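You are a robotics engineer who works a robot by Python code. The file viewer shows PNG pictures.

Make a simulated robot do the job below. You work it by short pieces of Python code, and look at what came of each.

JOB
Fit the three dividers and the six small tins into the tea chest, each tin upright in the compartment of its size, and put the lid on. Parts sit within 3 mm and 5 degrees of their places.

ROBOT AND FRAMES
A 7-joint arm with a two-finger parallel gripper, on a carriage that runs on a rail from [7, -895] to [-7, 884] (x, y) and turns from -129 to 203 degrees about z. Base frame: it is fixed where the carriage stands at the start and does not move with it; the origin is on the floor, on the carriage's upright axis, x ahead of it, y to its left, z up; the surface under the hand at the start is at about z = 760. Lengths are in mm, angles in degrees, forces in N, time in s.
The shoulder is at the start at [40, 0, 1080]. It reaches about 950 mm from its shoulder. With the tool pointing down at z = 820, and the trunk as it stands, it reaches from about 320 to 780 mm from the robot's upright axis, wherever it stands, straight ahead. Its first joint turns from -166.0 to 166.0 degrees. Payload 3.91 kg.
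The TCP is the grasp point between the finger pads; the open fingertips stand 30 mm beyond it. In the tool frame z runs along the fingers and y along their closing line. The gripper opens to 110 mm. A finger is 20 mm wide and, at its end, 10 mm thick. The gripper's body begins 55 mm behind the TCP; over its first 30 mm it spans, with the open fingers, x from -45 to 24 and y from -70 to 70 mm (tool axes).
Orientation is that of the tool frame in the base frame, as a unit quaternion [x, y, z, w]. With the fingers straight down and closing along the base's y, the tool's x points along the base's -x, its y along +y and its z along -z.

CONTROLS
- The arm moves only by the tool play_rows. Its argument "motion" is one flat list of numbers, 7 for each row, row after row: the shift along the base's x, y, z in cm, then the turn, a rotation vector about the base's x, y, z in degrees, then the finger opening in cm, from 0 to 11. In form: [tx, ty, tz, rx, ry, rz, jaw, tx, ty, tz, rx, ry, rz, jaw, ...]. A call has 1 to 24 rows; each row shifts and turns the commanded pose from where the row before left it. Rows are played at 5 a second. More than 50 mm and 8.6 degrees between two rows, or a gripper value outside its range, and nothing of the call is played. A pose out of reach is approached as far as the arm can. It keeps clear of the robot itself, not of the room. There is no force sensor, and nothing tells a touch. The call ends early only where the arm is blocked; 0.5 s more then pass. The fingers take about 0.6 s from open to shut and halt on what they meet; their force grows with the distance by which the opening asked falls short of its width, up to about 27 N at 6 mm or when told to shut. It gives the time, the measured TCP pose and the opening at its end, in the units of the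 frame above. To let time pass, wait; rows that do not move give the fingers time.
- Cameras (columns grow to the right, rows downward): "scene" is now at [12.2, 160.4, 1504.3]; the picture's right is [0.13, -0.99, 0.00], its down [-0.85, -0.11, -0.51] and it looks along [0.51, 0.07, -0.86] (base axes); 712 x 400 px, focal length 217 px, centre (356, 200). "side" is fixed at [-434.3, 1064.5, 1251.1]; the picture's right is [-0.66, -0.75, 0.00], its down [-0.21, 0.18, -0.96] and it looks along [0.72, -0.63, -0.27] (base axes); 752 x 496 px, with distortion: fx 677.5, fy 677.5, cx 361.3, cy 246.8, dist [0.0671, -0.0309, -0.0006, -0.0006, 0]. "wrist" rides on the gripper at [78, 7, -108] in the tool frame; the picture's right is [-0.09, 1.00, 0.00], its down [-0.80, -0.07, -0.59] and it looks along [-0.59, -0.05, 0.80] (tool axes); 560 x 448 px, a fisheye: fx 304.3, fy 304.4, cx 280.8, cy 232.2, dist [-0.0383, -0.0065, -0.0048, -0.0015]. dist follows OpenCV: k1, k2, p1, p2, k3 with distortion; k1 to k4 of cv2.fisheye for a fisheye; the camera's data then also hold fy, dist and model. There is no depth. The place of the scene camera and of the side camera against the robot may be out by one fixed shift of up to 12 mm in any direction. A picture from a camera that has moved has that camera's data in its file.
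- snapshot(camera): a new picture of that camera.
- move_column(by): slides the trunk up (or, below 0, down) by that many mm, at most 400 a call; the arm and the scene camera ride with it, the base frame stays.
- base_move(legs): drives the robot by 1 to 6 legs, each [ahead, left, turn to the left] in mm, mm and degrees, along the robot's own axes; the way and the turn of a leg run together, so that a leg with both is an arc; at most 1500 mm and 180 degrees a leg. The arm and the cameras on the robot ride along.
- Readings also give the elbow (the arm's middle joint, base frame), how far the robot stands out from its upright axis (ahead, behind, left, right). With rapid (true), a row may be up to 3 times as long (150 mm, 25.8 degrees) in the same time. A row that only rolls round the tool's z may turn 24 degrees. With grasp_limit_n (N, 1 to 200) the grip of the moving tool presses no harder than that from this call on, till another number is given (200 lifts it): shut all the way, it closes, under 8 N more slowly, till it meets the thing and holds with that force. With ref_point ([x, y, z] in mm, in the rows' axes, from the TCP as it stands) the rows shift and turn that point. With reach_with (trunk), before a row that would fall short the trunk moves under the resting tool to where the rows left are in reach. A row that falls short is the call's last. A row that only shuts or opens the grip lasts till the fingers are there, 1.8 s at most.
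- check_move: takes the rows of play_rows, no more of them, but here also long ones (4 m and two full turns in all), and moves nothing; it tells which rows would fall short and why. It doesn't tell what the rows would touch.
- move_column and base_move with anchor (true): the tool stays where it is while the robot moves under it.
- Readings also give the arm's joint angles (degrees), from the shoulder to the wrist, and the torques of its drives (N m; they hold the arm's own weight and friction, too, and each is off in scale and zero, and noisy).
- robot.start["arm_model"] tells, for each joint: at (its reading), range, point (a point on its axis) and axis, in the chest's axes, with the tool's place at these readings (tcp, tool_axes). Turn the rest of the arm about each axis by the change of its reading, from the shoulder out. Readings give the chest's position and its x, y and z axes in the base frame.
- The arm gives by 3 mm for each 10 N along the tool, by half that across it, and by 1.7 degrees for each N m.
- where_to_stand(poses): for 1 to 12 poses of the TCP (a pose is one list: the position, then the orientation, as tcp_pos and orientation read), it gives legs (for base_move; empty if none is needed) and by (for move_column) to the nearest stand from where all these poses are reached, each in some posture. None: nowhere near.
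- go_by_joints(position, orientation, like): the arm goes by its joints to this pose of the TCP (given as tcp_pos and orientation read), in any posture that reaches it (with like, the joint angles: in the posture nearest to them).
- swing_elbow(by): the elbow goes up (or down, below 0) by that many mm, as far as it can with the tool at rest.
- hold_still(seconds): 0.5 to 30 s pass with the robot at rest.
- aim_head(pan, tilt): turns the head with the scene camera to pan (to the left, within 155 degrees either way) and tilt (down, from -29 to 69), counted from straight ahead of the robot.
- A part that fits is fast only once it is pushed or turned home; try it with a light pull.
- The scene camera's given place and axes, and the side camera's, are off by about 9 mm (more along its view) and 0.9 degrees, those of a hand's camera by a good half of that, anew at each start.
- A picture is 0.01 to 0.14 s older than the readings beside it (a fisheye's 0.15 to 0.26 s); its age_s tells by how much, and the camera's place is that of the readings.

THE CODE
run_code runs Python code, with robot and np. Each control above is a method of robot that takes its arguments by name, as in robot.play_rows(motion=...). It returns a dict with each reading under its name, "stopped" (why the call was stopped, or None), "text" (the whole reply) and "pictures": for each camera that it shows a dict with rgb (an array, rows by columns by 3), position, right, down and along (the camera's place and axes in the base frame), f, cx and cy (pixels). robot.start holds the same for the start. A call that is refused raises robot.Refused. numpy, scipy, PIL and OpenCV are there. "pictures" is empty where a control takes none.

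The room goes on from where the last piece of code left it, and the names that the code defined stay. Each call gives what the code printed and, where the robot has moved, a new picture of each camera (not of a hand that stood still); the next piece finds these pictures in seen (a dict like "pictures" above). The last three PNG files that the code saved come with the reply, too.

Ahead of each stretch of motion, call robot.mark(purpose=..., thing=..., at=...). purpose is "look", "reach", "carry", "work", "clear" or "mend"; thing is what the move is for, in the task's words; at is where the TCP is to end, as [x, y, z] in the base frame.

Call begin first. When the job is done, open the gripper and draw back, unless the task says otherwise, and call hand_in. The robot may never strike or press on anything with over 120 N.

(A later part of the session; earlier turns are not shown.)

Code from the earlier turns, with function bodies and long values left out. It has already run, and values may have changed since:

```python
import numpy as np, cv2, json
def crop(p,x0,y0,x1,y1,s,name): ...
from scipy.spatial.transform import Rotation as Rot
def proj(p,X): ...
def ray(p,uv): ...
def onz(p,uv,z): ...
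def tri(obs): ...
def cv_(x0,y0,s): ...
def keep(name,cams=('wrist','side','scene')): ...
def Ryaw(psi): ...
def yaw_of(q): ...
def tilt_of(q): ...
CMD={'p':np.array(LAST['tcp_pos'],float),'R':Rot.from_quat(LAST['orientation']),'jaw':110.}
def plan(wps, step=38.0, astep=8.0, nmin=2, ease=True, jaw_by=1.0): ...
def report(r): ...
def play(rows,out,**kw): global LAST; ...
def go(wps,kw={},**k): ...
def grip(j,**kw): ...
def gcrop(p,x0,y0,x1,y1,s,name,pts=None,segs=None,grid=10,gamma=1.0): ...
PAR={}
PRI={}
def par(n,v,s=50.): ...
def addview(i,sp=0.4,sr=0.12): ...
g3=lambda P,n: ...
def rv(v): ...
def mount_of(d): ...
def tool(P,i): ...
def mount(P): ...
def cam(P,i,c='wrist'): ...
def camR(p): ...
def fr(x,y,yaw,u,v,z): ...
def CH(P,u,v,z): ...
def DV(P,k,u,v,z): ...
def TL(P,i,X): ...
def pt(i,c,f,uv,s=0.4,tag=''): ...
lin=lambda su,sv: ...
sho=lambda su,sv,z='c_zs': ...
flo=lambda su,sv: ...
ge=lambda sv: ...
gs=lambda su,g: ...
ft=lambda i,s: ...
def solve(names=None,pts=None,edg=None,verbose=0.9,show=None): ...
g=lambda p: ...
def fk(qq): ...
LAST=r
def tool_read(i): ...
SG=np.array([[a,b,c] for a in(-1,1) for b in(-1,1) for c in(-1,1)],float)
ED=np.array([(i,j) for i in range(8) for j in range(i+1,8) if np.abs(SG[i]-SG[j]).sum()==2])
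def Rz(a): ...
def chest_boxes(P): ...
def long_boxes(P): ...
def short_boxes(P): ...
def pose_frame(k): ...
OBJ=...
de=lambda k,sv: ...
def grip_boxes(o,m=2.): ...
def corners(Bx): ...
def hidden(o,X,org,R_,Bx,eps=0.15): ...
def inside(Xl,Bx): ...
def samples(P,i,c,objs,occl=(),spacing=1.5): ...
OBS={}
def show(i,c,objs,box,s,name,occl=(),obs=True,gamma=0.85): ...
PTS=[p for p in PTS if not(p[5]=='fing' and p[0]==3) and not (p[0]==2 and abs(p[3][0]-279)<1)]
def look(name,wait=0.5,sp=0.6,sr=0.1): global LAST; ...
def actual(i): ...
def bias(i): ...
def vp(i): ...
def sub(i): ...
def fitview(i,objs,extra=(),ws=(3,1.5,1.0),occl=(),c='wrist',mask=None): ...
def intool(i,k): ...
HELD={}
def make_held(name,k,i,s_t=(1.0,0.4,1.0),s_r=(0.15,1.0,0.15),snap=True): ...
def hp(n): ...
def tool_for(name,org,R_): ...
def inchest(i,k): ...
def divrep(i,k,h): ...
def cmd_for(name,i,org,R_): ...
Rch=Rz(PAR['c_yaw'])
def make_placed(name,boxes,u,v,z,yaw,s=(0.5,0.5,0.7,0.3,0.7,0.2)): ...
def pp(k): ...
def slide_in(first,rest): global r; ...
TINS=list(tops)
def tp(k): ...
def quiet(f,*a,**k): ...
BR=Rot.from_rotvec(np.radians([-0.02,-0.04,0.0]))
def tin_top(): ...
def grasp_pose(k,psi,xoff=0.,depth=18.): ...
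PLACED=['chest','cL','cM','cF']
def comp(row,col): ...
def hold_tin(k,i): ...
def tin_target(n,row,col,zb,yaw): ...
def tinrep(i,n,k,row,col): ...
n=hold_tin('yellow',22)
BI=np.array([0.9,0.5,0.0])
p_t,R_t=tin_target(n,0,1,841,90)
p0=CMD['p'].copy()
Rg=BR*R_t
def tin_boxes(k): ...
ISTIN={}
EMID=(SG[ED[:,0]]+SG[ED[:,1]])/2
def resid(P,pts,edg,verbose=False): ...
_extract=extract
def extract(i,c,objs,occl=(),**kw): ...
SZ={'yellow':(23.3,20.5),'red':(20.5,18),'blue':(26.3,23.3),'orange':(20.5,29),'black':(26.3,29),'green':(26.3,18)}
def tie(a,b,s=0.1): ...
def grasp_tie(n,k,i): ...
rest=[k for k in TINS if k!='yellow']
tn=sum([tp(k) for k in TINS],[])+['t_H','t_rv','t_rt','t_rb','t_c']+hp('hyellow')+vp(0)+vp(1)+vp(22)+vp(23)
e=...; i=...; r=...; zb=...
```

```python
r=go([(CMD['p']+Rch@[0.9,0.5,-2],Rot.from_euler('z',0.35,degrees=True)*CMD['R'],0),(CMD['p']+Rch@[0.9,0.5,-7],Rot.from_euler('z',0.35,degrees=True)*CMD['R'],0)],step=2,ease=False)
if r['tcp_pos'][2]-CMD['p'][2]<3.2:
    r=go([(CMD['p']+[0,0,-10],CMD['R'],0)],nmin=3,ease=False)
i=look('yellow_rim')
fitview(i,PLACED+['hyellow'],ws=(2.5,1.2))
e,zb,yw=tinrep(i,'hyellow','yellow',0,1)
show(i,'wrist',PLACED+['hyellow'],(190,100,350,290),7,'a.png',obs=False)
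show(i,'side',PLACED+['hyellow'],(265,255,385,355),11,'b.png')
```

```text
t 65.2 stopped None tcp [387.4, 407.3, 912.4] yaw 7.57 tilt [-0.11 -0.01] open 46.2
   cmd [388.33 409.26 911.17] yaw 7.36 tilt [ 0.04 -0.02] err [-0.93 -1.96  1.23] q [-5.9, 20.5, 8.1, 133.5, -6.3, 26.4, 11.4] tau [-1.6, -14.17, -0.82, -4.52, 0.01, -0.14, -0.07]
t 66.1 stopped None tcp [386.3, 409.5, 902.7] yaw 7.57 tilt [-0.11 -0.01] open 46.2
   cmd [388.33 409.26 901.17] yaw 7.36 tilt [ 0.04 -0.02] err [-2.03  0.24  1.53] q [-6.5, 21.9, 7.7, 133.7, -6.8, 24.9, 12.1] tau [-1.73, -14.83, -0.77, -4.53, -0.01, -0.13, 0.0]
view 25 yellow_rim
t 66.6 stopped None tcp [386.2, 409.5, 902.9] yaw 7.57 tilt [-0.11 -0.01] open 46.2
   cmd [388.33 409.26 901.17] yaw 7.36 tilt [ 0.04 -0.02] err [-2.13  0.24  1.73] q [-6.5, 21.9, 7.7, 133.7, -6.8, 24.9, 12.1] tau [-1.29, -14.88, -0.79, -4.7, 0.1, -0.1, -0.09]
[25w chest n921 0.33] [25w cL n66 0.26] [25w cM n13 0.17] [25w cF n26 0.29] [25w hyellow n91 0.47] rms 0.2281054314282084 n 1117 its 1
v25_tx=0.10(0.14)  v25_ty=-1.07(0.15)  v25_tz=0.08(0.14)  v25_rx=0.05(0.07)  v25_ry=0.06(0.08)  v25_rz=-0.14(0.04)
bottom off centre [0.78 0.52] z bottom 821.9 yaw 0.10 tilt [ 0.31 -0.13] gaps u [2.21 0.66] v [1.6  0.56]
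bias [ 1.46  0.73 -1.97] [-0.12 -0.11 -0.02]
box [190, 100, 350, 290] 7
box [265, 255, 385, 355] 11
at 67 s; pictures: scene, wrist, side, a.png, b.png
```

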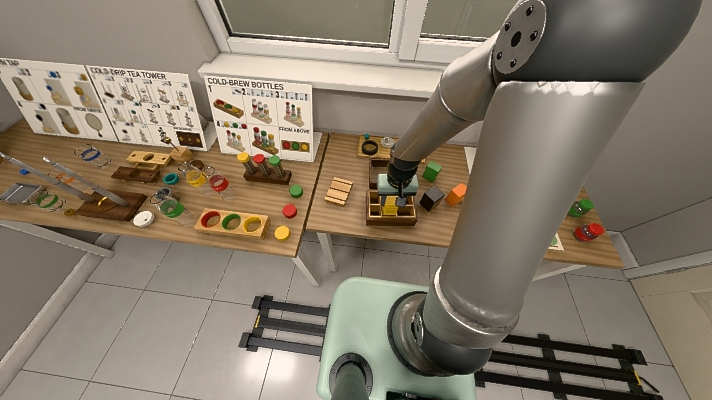

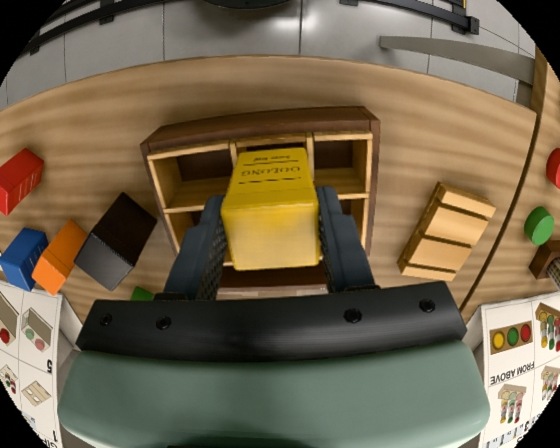

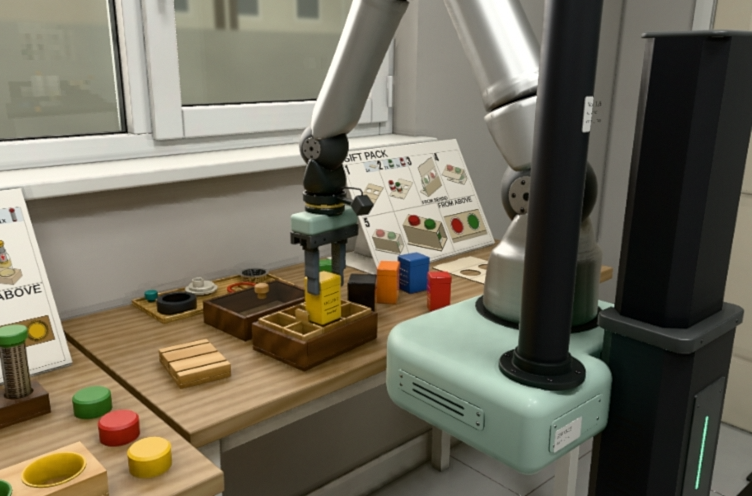

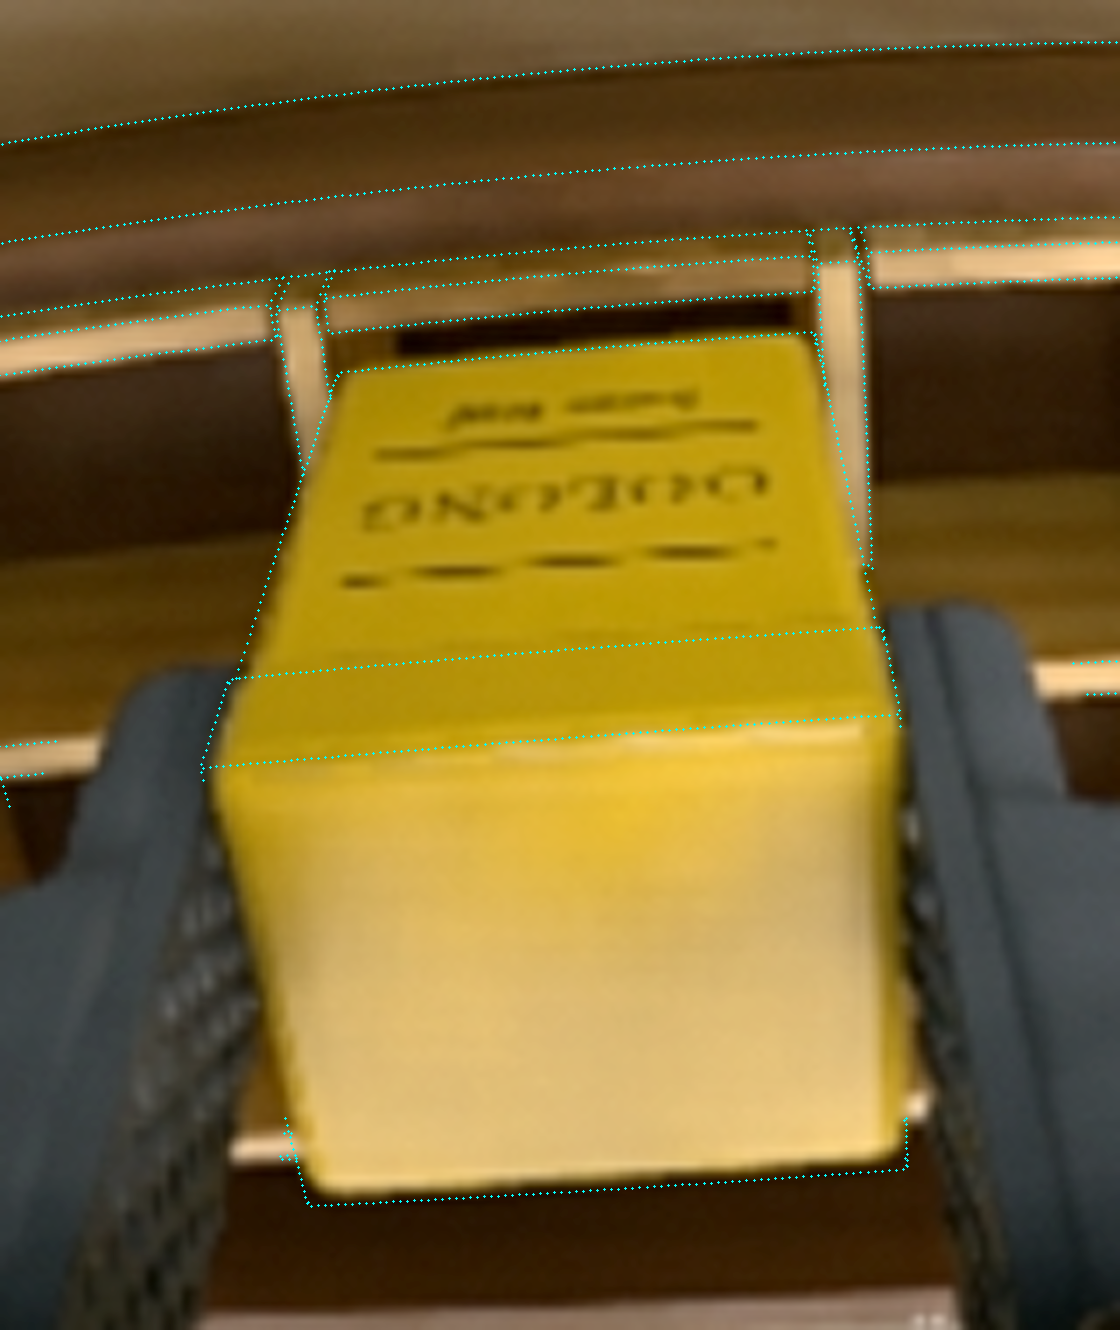

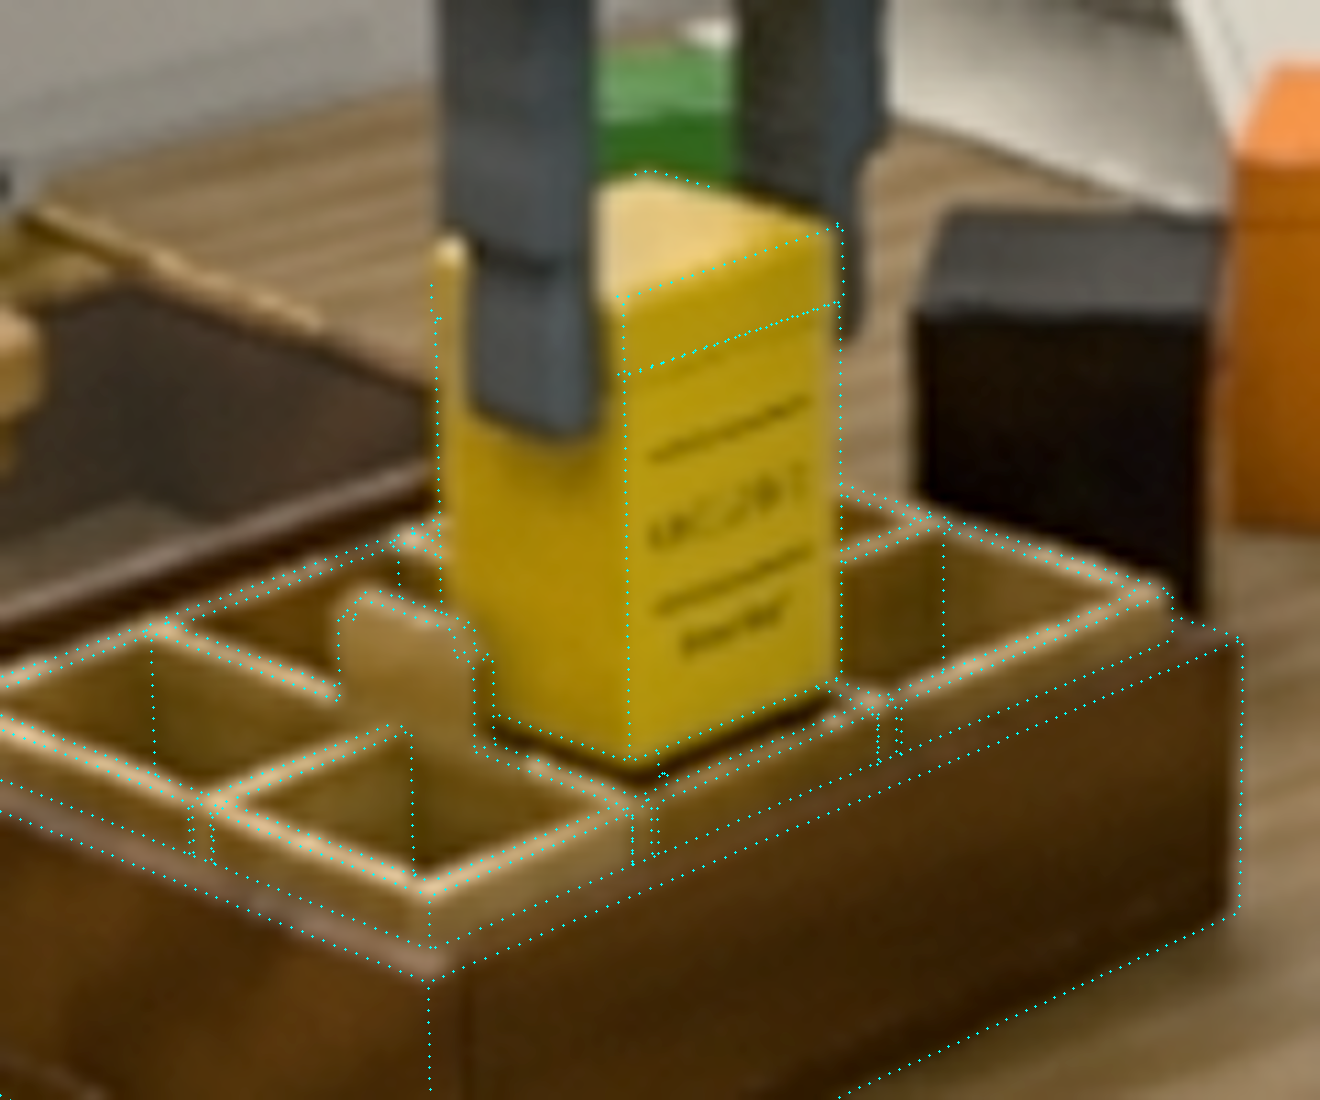

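```python
def lower(i,e,zb,zfloor=None,frac=0.4):
    global r
    zfloor=PAR['c_zf'] if zfloor is None else zfloor
    e0=LAST['tcp_pos'][2]-CMD['p'][2]; d1=zb-PAR['c_zt']+4.0
    bz=bias(i)[0][2]; ztot=zb-zfloor+0.4*bz
    r=go([(CMD['p']+Rch@[-frac*e[0],-frac*e[1],-d1],CMD['R'],0)],nmin=3,step=3.5,ease=False)
    if r['tcp_pos'][2]-CMD['p'][2]>max(e0,0.5)+1.7: print('RESISTS'); return False
    r=go([(CMD['p']+[0,0,-(ztot-d1)],CMD['R'],0)],step=9)
    return True
ok=lower(i,e,zb)
i=look('yellow_down')
fitview(i,PLACED+['hyellow'],ws=(2.5,1.2))
e,zb,yw=tinrep(i,'hyellow','yellow',0,1)
show(i,'wrist',PLACED+['hyellow'],(100,90,420,300),4,'a.png',obs=False)
show(i,'side',PLACED+['hyellow'],(265,255,385,355),11,'b.png')
```

```text
t 67.6 stopped None tcp [386.6, 408.2, 893.1] yaw 7.57 tilt [-0.11 -0.01] open 46.2
   cmd [388.05 409.02 892.79] yaw 7.36 tilt [ 0.04 -0.02] err [-1.45 -0.82  0.31] q [-6.7, 23.2, 7.3, 134.0, -7.2, 23.3, 12.3] tau [-1.57, -13.95, -0.61, -5.04, -0.01, -0.19, -0.03]
t 69.0 stopped None tcp [385.1, 408.4, 853.3] yaw 7.68 tilt [-0.01  0.11] open 46.2
   cmd [388.05 409.02 850.47] yaw 7.36 tilt [ 0.04 -0.02] err [-2.95 -0.62  2.83] q [-8.5, 29.6, 5.3, 134.0, -8.7, 16.7, 13.6] tau [-1.73, -13.33, -0.09, -4.11, 0.23, -0.6, -0.14]
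view 26 yellow_down
t 69.5 stopped None tcp [385.5, 408.5, 853.3] yaw 7.68 tilt [-0.11 -0.01] open 46.2
   cmd [388.05 409.02 850.47] yaw 7.36 tilt [ 0.04 -0.02] err [-2.55 -0.52  2.83] q [-8.4, 29.6, 5.4, 134.0, -8.7, 16.8, 13.6] tau [-1.71, -14.28, -1.01, -3.76, 0.09, -0.6, -0.01]
[26w chest n988 0.42] [26w cL n17 0.32] [26w cM n37 0.26] [26w cF n17 0.30] [26w hyellow n29 0.78] rms 0.31034901835068845 n 1088 its 1
v26_tx=-0.32(0.08)  v26_ty=-0.74(0.09)  v26_tz=0.06(0.10)  v26_rx=0.17(0.06)  v26_ry=0.09(0.07)  v26_rz=-0.15(0.04)
bottom off centre [-1.04 -0.31] z bottom 772.4 yaw 0.17 tilt [ 0.39 -0.22] gaps u [0.36 2.45] v [0.74 1.37]
bias [ 2.75  1.65 -3.25] [-0.21 -0.19 -0.08]
box [100, 90, 420, 300] 4
box [265, 255, 385, 355] 11
at 70 s; pictures: scene, wrist, side, a.png, b.png
```

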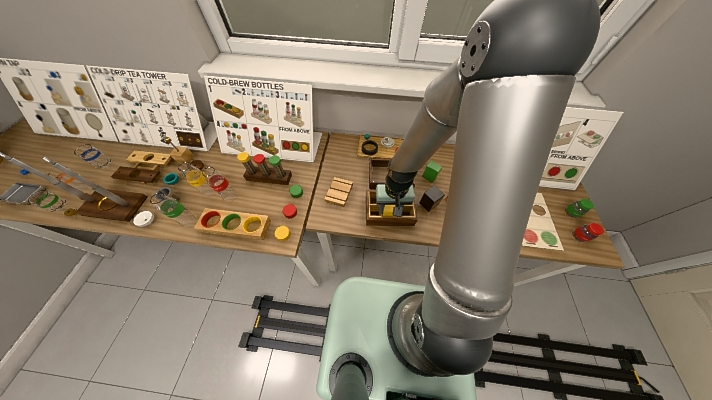

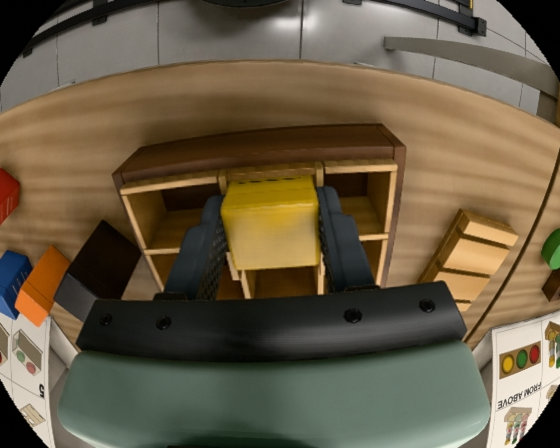

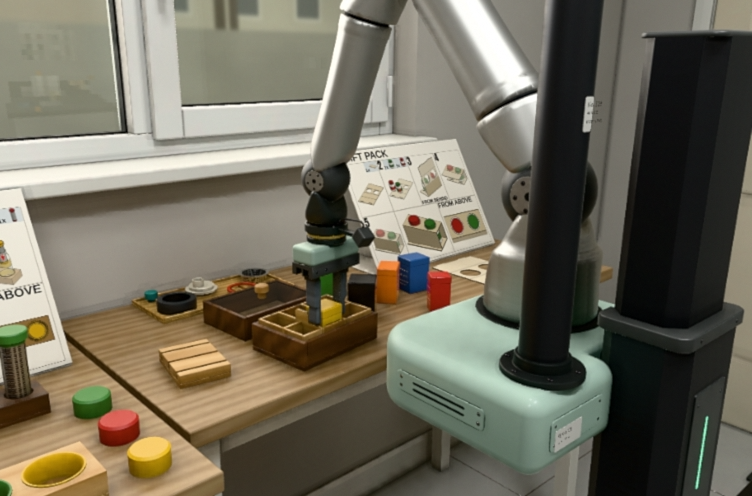

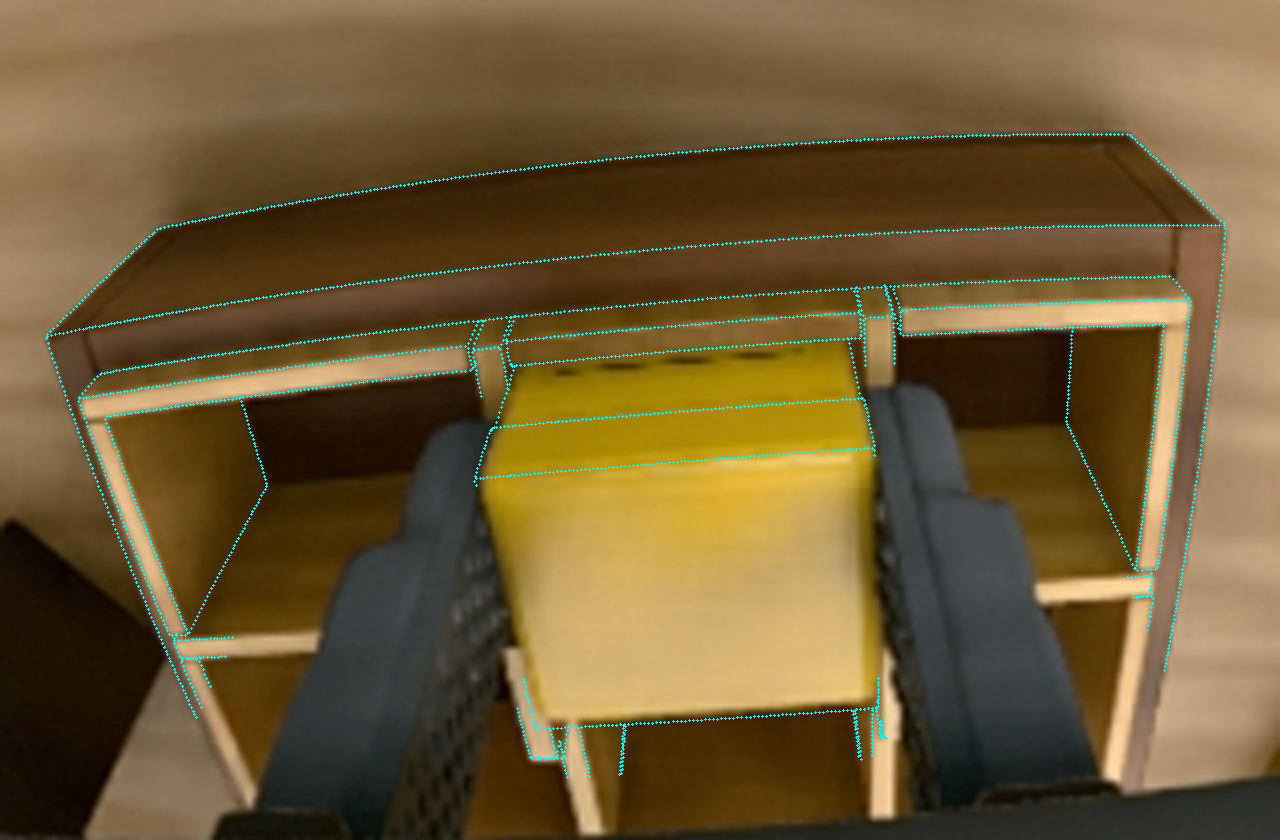

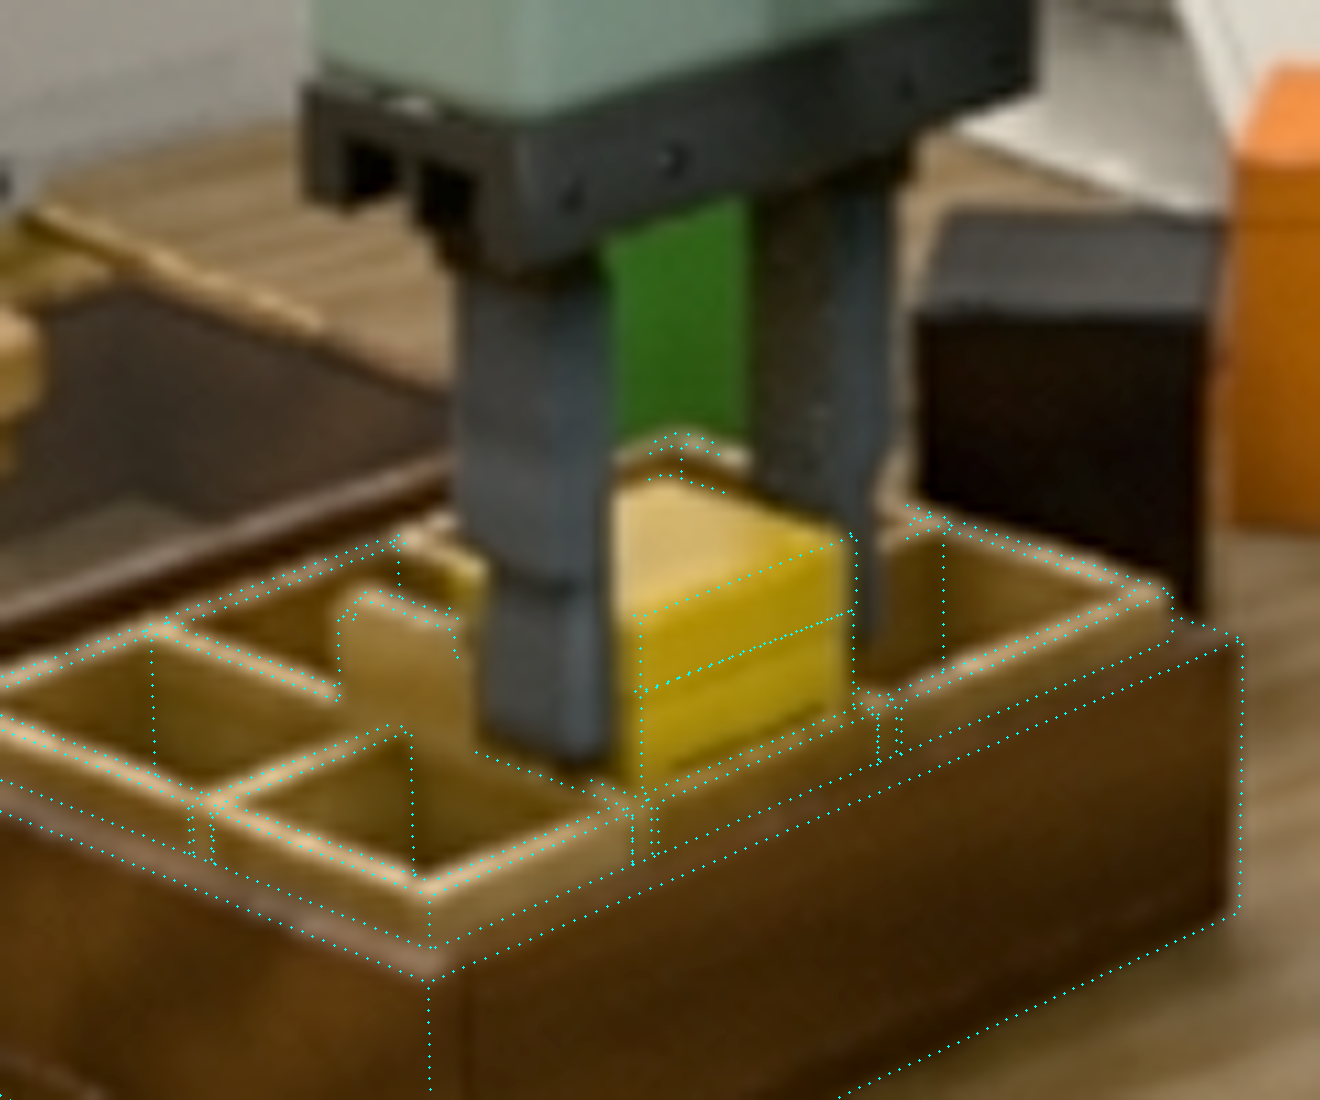

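```python
PRI['t_rb']=(-0.5,0.3)
def place_done(k,row,col,yaw):
    us,vs=comp(row,col); n='c'+k
    make_placed(n,tin_boxes(k),np.mean(us),np.mean(vs),PAR['c_zf']+PAR['t_H']-PAR['c_zt'],yaw,s=(1.2,1.2,1.0,1.5,0.3,0.3)); ISTIN[n]=k; PLACED.append(n)
def after_grip(k,others):
    i=look('grip_'+k,wait=0)
    g='g'+k
    for a,s in(('_x',2),('_y',2),('_yaw',2)): par(g+a,PAR[k+a],s)
    OBJ[g]=(lambda P,i,g=g:(np.array([P[g+'_x'],P[g+'_y'],P['z0']+P['t_H']]),Rz(P[g+'_yaw'])),tin_boxes(k)); ISTIN[g]=k
    # start from the pads' centre
    p,Rt=tool(PAR,i); o,R_=intool(i,g); o[1]=-0.22; X=p+Rt@o; PAR[g+'_x'],PAR[g+'_y']=X[:2]
    fitview(i,[g]+others,occl=[x for x in PLACED if x not in others],extra=[g+'_x',g+'_y',g+'_yaw'],ws=(3.5,2,1.3))
    o,R_=intool(i,g); print('in tool',o); print(np.degrees(R_))
    n='h'+k; make_held(n,g,i,s_t=(1.0,0.3,0.7),s_r=(0.2,0.5,0.2)); PAR[n+'_ty']=-0.22; PRI[n+'_ty']=(-0.22,0.2); ISTIN[n]=k
    Rr=Rot.from_matrix(R_@HELD[n].T).as_rotvec(); PAR[n+'_ry']=np.degrees(Rr[1]); PRI[n+'_ry']=(PAR[n+'_ry'],0.3)
    PRI[n+'_tx']=(PAR[n+'_tx'],0.5); PRI[n+'_tz']=(PAR[n+'_tz'],0.4)
    show(i,'wrist',[g]+others,(60,60,500,300),3,'a.png',obs=False)
    return i,n
r=go([(CMD['p']+[0,0,-0.8],CMD['R'],0)],nmin=1,ease=False)
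robot.mark(purpose='clear',thing='yellow tin',at=[float(x) for x in CMD['p']+[0,0,40]])
r=grip(56)
place_done('yellow',0,1,90)
BI=np.array([0.8,0.3,0.3])
psi=PAR['orange_yaw']-90; tgt=grasp_pose('orange',psi,0,17.5); print(tgt,psi)
robot.mark(purpose='reach',thing='orange tin',at=[float(x) for x in tgt])
p0=CMD['p'].copy(); Rg=BR*Ryaw(psi)
r=go([(p0+[0,0,30],CMD['R'],56),(p0+[7,-16,44],BR*Ryaw(4),56),(tgt+BI+[-6,14,42],Rg,58),(tgt+BI+[0,0,28],Rg,58),(tgt+BI,Rg,54)],step=36)
assert np.abs(np.array(r['tcp_pos'])-CMD['p']).max()<4
r=grip(0)
i,n=after_grip('orange',['black','blue','green','red'])
```

```text
t 69.9 stopped None tcp [385.4, 408.0, 853.3] yaw 7.68 tilt [-0.13  0.22] open 46.2
   cmd [388.05 409.02 849.67] yaw 7.36 tilt [ 0.04 -0.02] err [-2.65 -1.02  3.63] q [-8.2, 29.6, 5.5, 133.9, -8.6, 16.8, 13.4] tau [-0.8, -12.64, -1.61, -4.04, 0.01, -0.58, -0.01]
t 70.7 stopped None tcp [386.6, 406.8, 849.9] yaw 7.34 tilt [-0.11 -0.12] open 56.3
   cmd [388.05 409.02 849.67] yaw 7.36 tilt [ 0.04 -0.02] err [-1.45 -2.22  0.23] q [-9.0, 30.1, 4.7, 134.0, -8.9, 16.1, 14.1] tau [-1.32, -15.32, -0.78, -3.56, 0.01, -0.16, -0.16]
[507.21 151.7  847.13] -50.159525793181565
t 73.4 stopped None tcp [507.0, 150.9, 846.7] yaw -50.31 tilt [-0.11  0.3 ] open 54.3
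   cmd [508.01 152.   847.43] yaw -50.16 tilt [ 0.04 -0.02] err [-1.01 -1.1  -0.73] q [16.7, 41.8, -4.7, 106.7, 6.2, 32.0, 24.5] tau [-1.67, -21.18, -1.47, -4.95, 0.08, -0.17, -0.04]
t 74.4 stopped None tcp [506.9, 151.0, 846.9] yaw -50.31 tilt [-0.01  0.26] open 40.2
   cmd [508.01 152.   847.43] yaw -50.16 tilt [ 0.04 -0.02] err [-1.11 -1.   -0.53] q [16.7, 41.7, -4.6, 106.7, 6.2, 31.9, 24.5] tau [-1.2, -20.64, -1.3, -5.41, 0.01, -0.05, -0.04]
view 27 grip_orange
t 74.4 stopped None tcp [506.9, 151.0, 846.9] yaw -50.31 tilt [-0.01  0.26] open 40.2
   cmd [508.01 152.   847.43] yaw -50.16 tilt [ 0.04 -0.02] err [-1.11 -1.   -0.53] q [16.7, 41.7, -4.6, 106.7, 6.2, 31.9, 24.5] tau [-1.2, -20.64, -1.3, -5.41, 0.01, -0.05, -0.04]
[27w gorange n155 0.37] [27w black n95 0.40] [27w green n194 0.26] [27w red n161 0.43] rms 0.28602176461036577 n 605 its 1
v27_tx=-0.06(0.08)  v27_ty=0.39(0.08)  v27_tz=-0.43(0.16)  v27_rx=-0.06(0.08)  v27_ry=0.09(0.06)  v27_rz=-0.04(0.03)  gorange_x=506.23(0.12)  gorange_y=151.59(0.17)  gorange_yaw=39.17(0.24)
in tool [ 0.3  -0.24 12.23]
[[ -0.53  57.29   0.18]
 [ 57.29   0.53   0.05]
 [  0.05   0.18 -57.3 ]]
box [60, 60, 500, 300] 3
at 74 s; pictures: scene, wrist, side, a.png
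```

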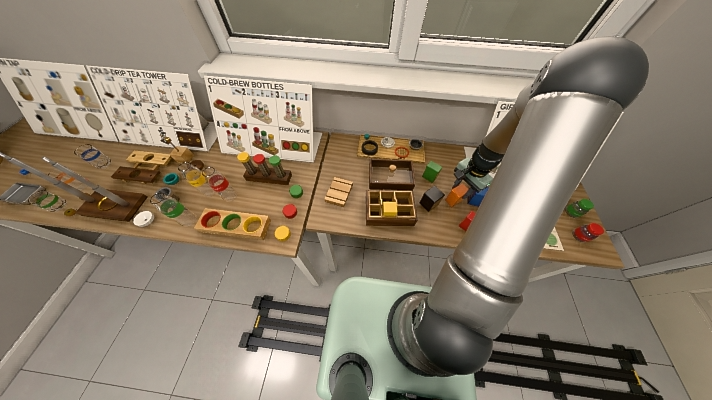

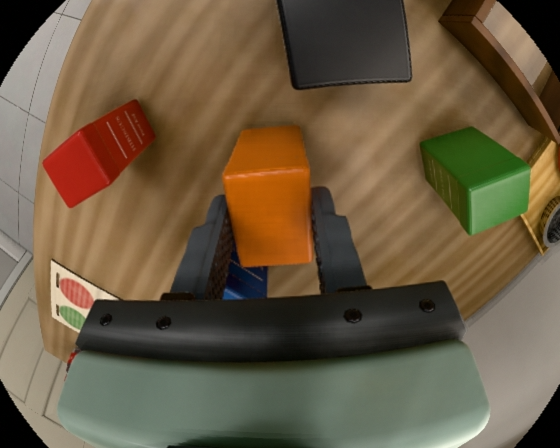

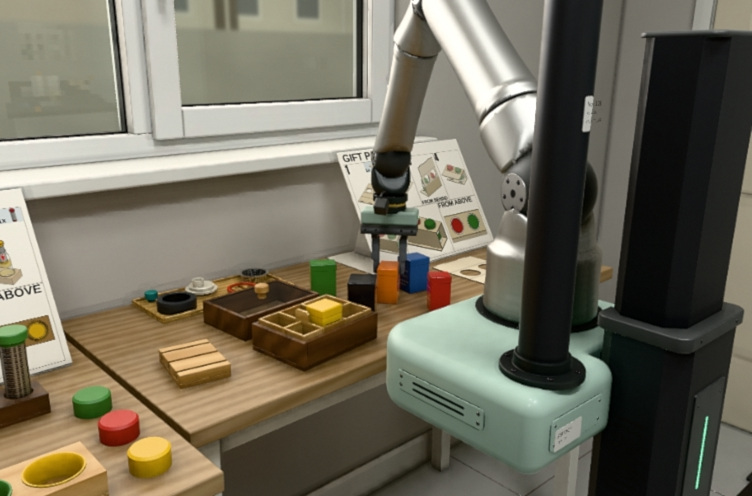

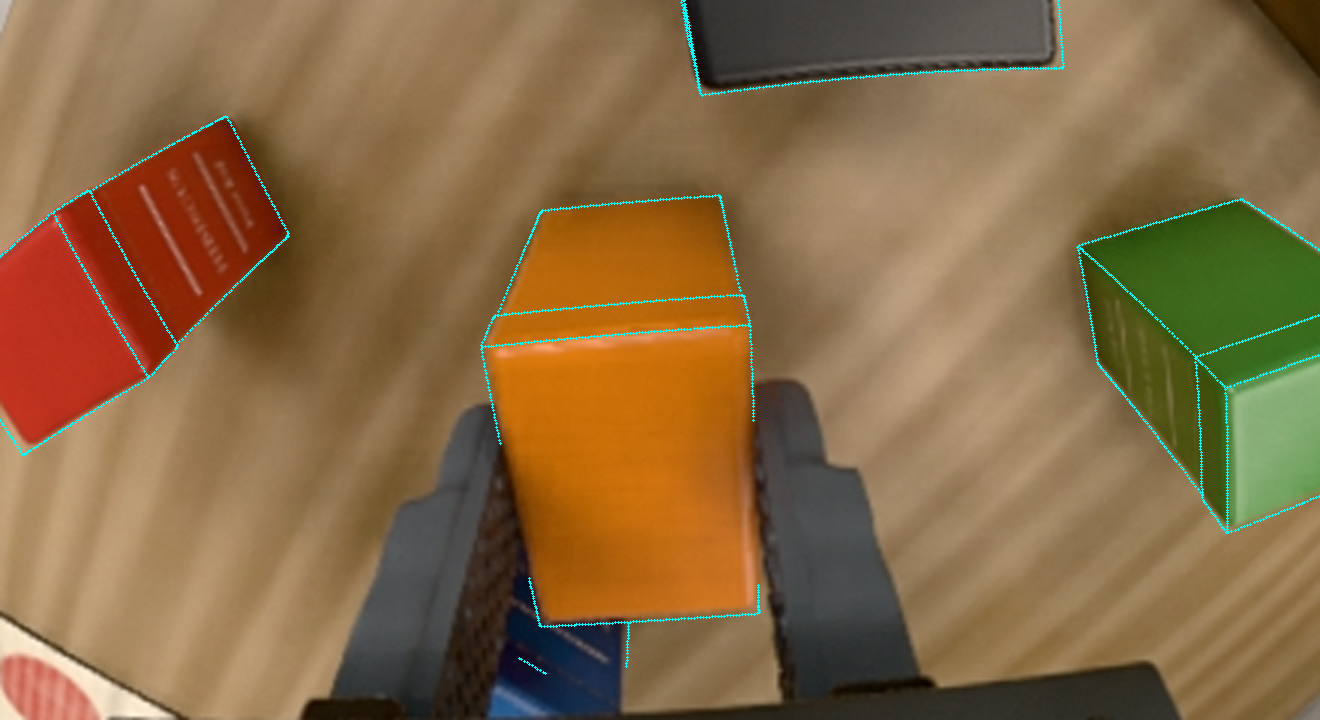

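```python
def check(i,n,k,row,col,extra=()):
    fitview(i,PLACED+[n],ws=(3,2,1.2),extra=extra); return tinrep(i,n,k,row,col)
def to_rim(i,n,k,row,col,e,zb,yw,gain=0.7):
    global r
    Rc=Rot.from_euler('z',-yw*0.8,degrees=True)*CMD['R']; dl=Rch@[-gain*e[0],-gain*e[1],0]
    dz=zb-(PAR['c_zt']+3.5); p0=CMD['p'].copy(); e0=LAST['tcp_pos'][2]-p0[2]
    d1=max(zb-837.5,1.0)
    r=go([(p0+dl+[0,0,-d1],Rc,0),(p0+dl+[0,0,-d1-5],Rc,0)],step=2.5,ease=False)
    if r['tcp_pos'][2]-CMD['p'][2]>max(e0,0.5)+1.9: print('RESISTS at tab'); return False
    r=go([(p0+dl+[0,0,-dz],Rc,0)],step=5,ease=False); return True
BI=np.array([1.4,0.8,-1.0])
p_t,R_t=tin_target(n,0,0,841,0); print(p_t,yaw_of(R_t.as_quat()))
robot.mark(purpose='carry',thing='orange tin',at=[float(x) for x in p_t-[0,0,70.6]])
p0=CMD['p'].copy(); Rg=BR*R_t
r=go([(p0+[0,0,35],CMD['R'],0),(p0+[-6,6,76],BR*Ryaw(-52),0),(p0+[-24,36,90],BR*Ryaw(-58),0),(p_t+BI+[8,-16,12],Rg,0),(p_t+BI+[0,0,6],Rg,0),(p_t+BI,Rg,0)],step=34)
i=look('orange_over')
e,zb,yw=check(i,n,'orange',0,0,extra=hp(n)+pp('cyellow'))
show(i,'wrist',PLACED+[n],(120,0,440,300),4,'a.png',obs=False)
show(i,'side',PLACED+[n],(265,235,395,355),10,'b.png')
```

```text
[400.2  350.38 925.75] -82.985140548744
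t 76.9 stopped None tcp [398.6, 349.4, 925.5] yaw -83.03 tilt [0.07 0.25] open 40.2
   cmd [401.6  351.18 924.75] yaw -82.99 tilt [0.02 0.16] err [-3.   -1.78  0.75] q [-15.0, 19.0, -12.5, 132.8, 8.9, 28.9, 78.1] tau [-1.38, -14.29, -1.18, -4.76, 0.14, -0.02, -0.09]
view 28 orange_over
t 77.4 stopped None tcp [398.9, 349.4, 925.7] yaw -82.94 tilt [0.07 0.25] open 40.2
   cmd [401.6  351.18 924.75] yaw -82.99 tilt [0.02 0.16] err [-2.7  -1.78  0.95] q [-15.0, 19.0, -12.5, 132.7, 8.9, 29.0, 78.0] tau [-1.15, -14.15, -1.5, -4.97, 0.1, -0.08, -0.04]
[28w chest n639 0.26] [28w cL n125 0.34] [28w cM n102 0.31] [28w cF n118 0.20] [28w cyellow n37 0.21] [28w horange n113 0.40] rms 0.26125739095262157 n 1134 its 1
v28_tx=0.34(0.16)  v28_ty=-0.04(0.14)  v28_tz=-0.41(0.17)  v28_rx=-0.06(0.07)  v28_ry=0.06(0.08)  v28_rz=-0.12(0.04)  horange_tx=0.53(0.25)  horange_ty=0.04(0.09)  horange_tz=12.00(0.31)  horange_rx=0.21(0.15)  horange_ry=-0.25(0.22)  horange_rz=0.11(0.17)  cyellow_u=-29.28(0.28)  cyellow_v=10.00(0.30)  cyellow_z=25.58(0.98)  cyellow_yaw=90.30(0.75)  cyellow_lean=0.01(0.30)  cyellow_pitch=0.01(0.30)
bottom off centre [-1.17 -0.63] z bottom 841.1 yaw -0.23 tilt [0.18 0.09] gaps u [0.24 2.58] v [0.92 2.19]
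bias [ 2.51  1.69 -0.88] [-0.   -0.01  0.11]
box [120, 0, 440, 300] 4
box [265, 235, 395, 355] 10
at 77 s; pictures: scene, wrist, side, a.png, b.png
```

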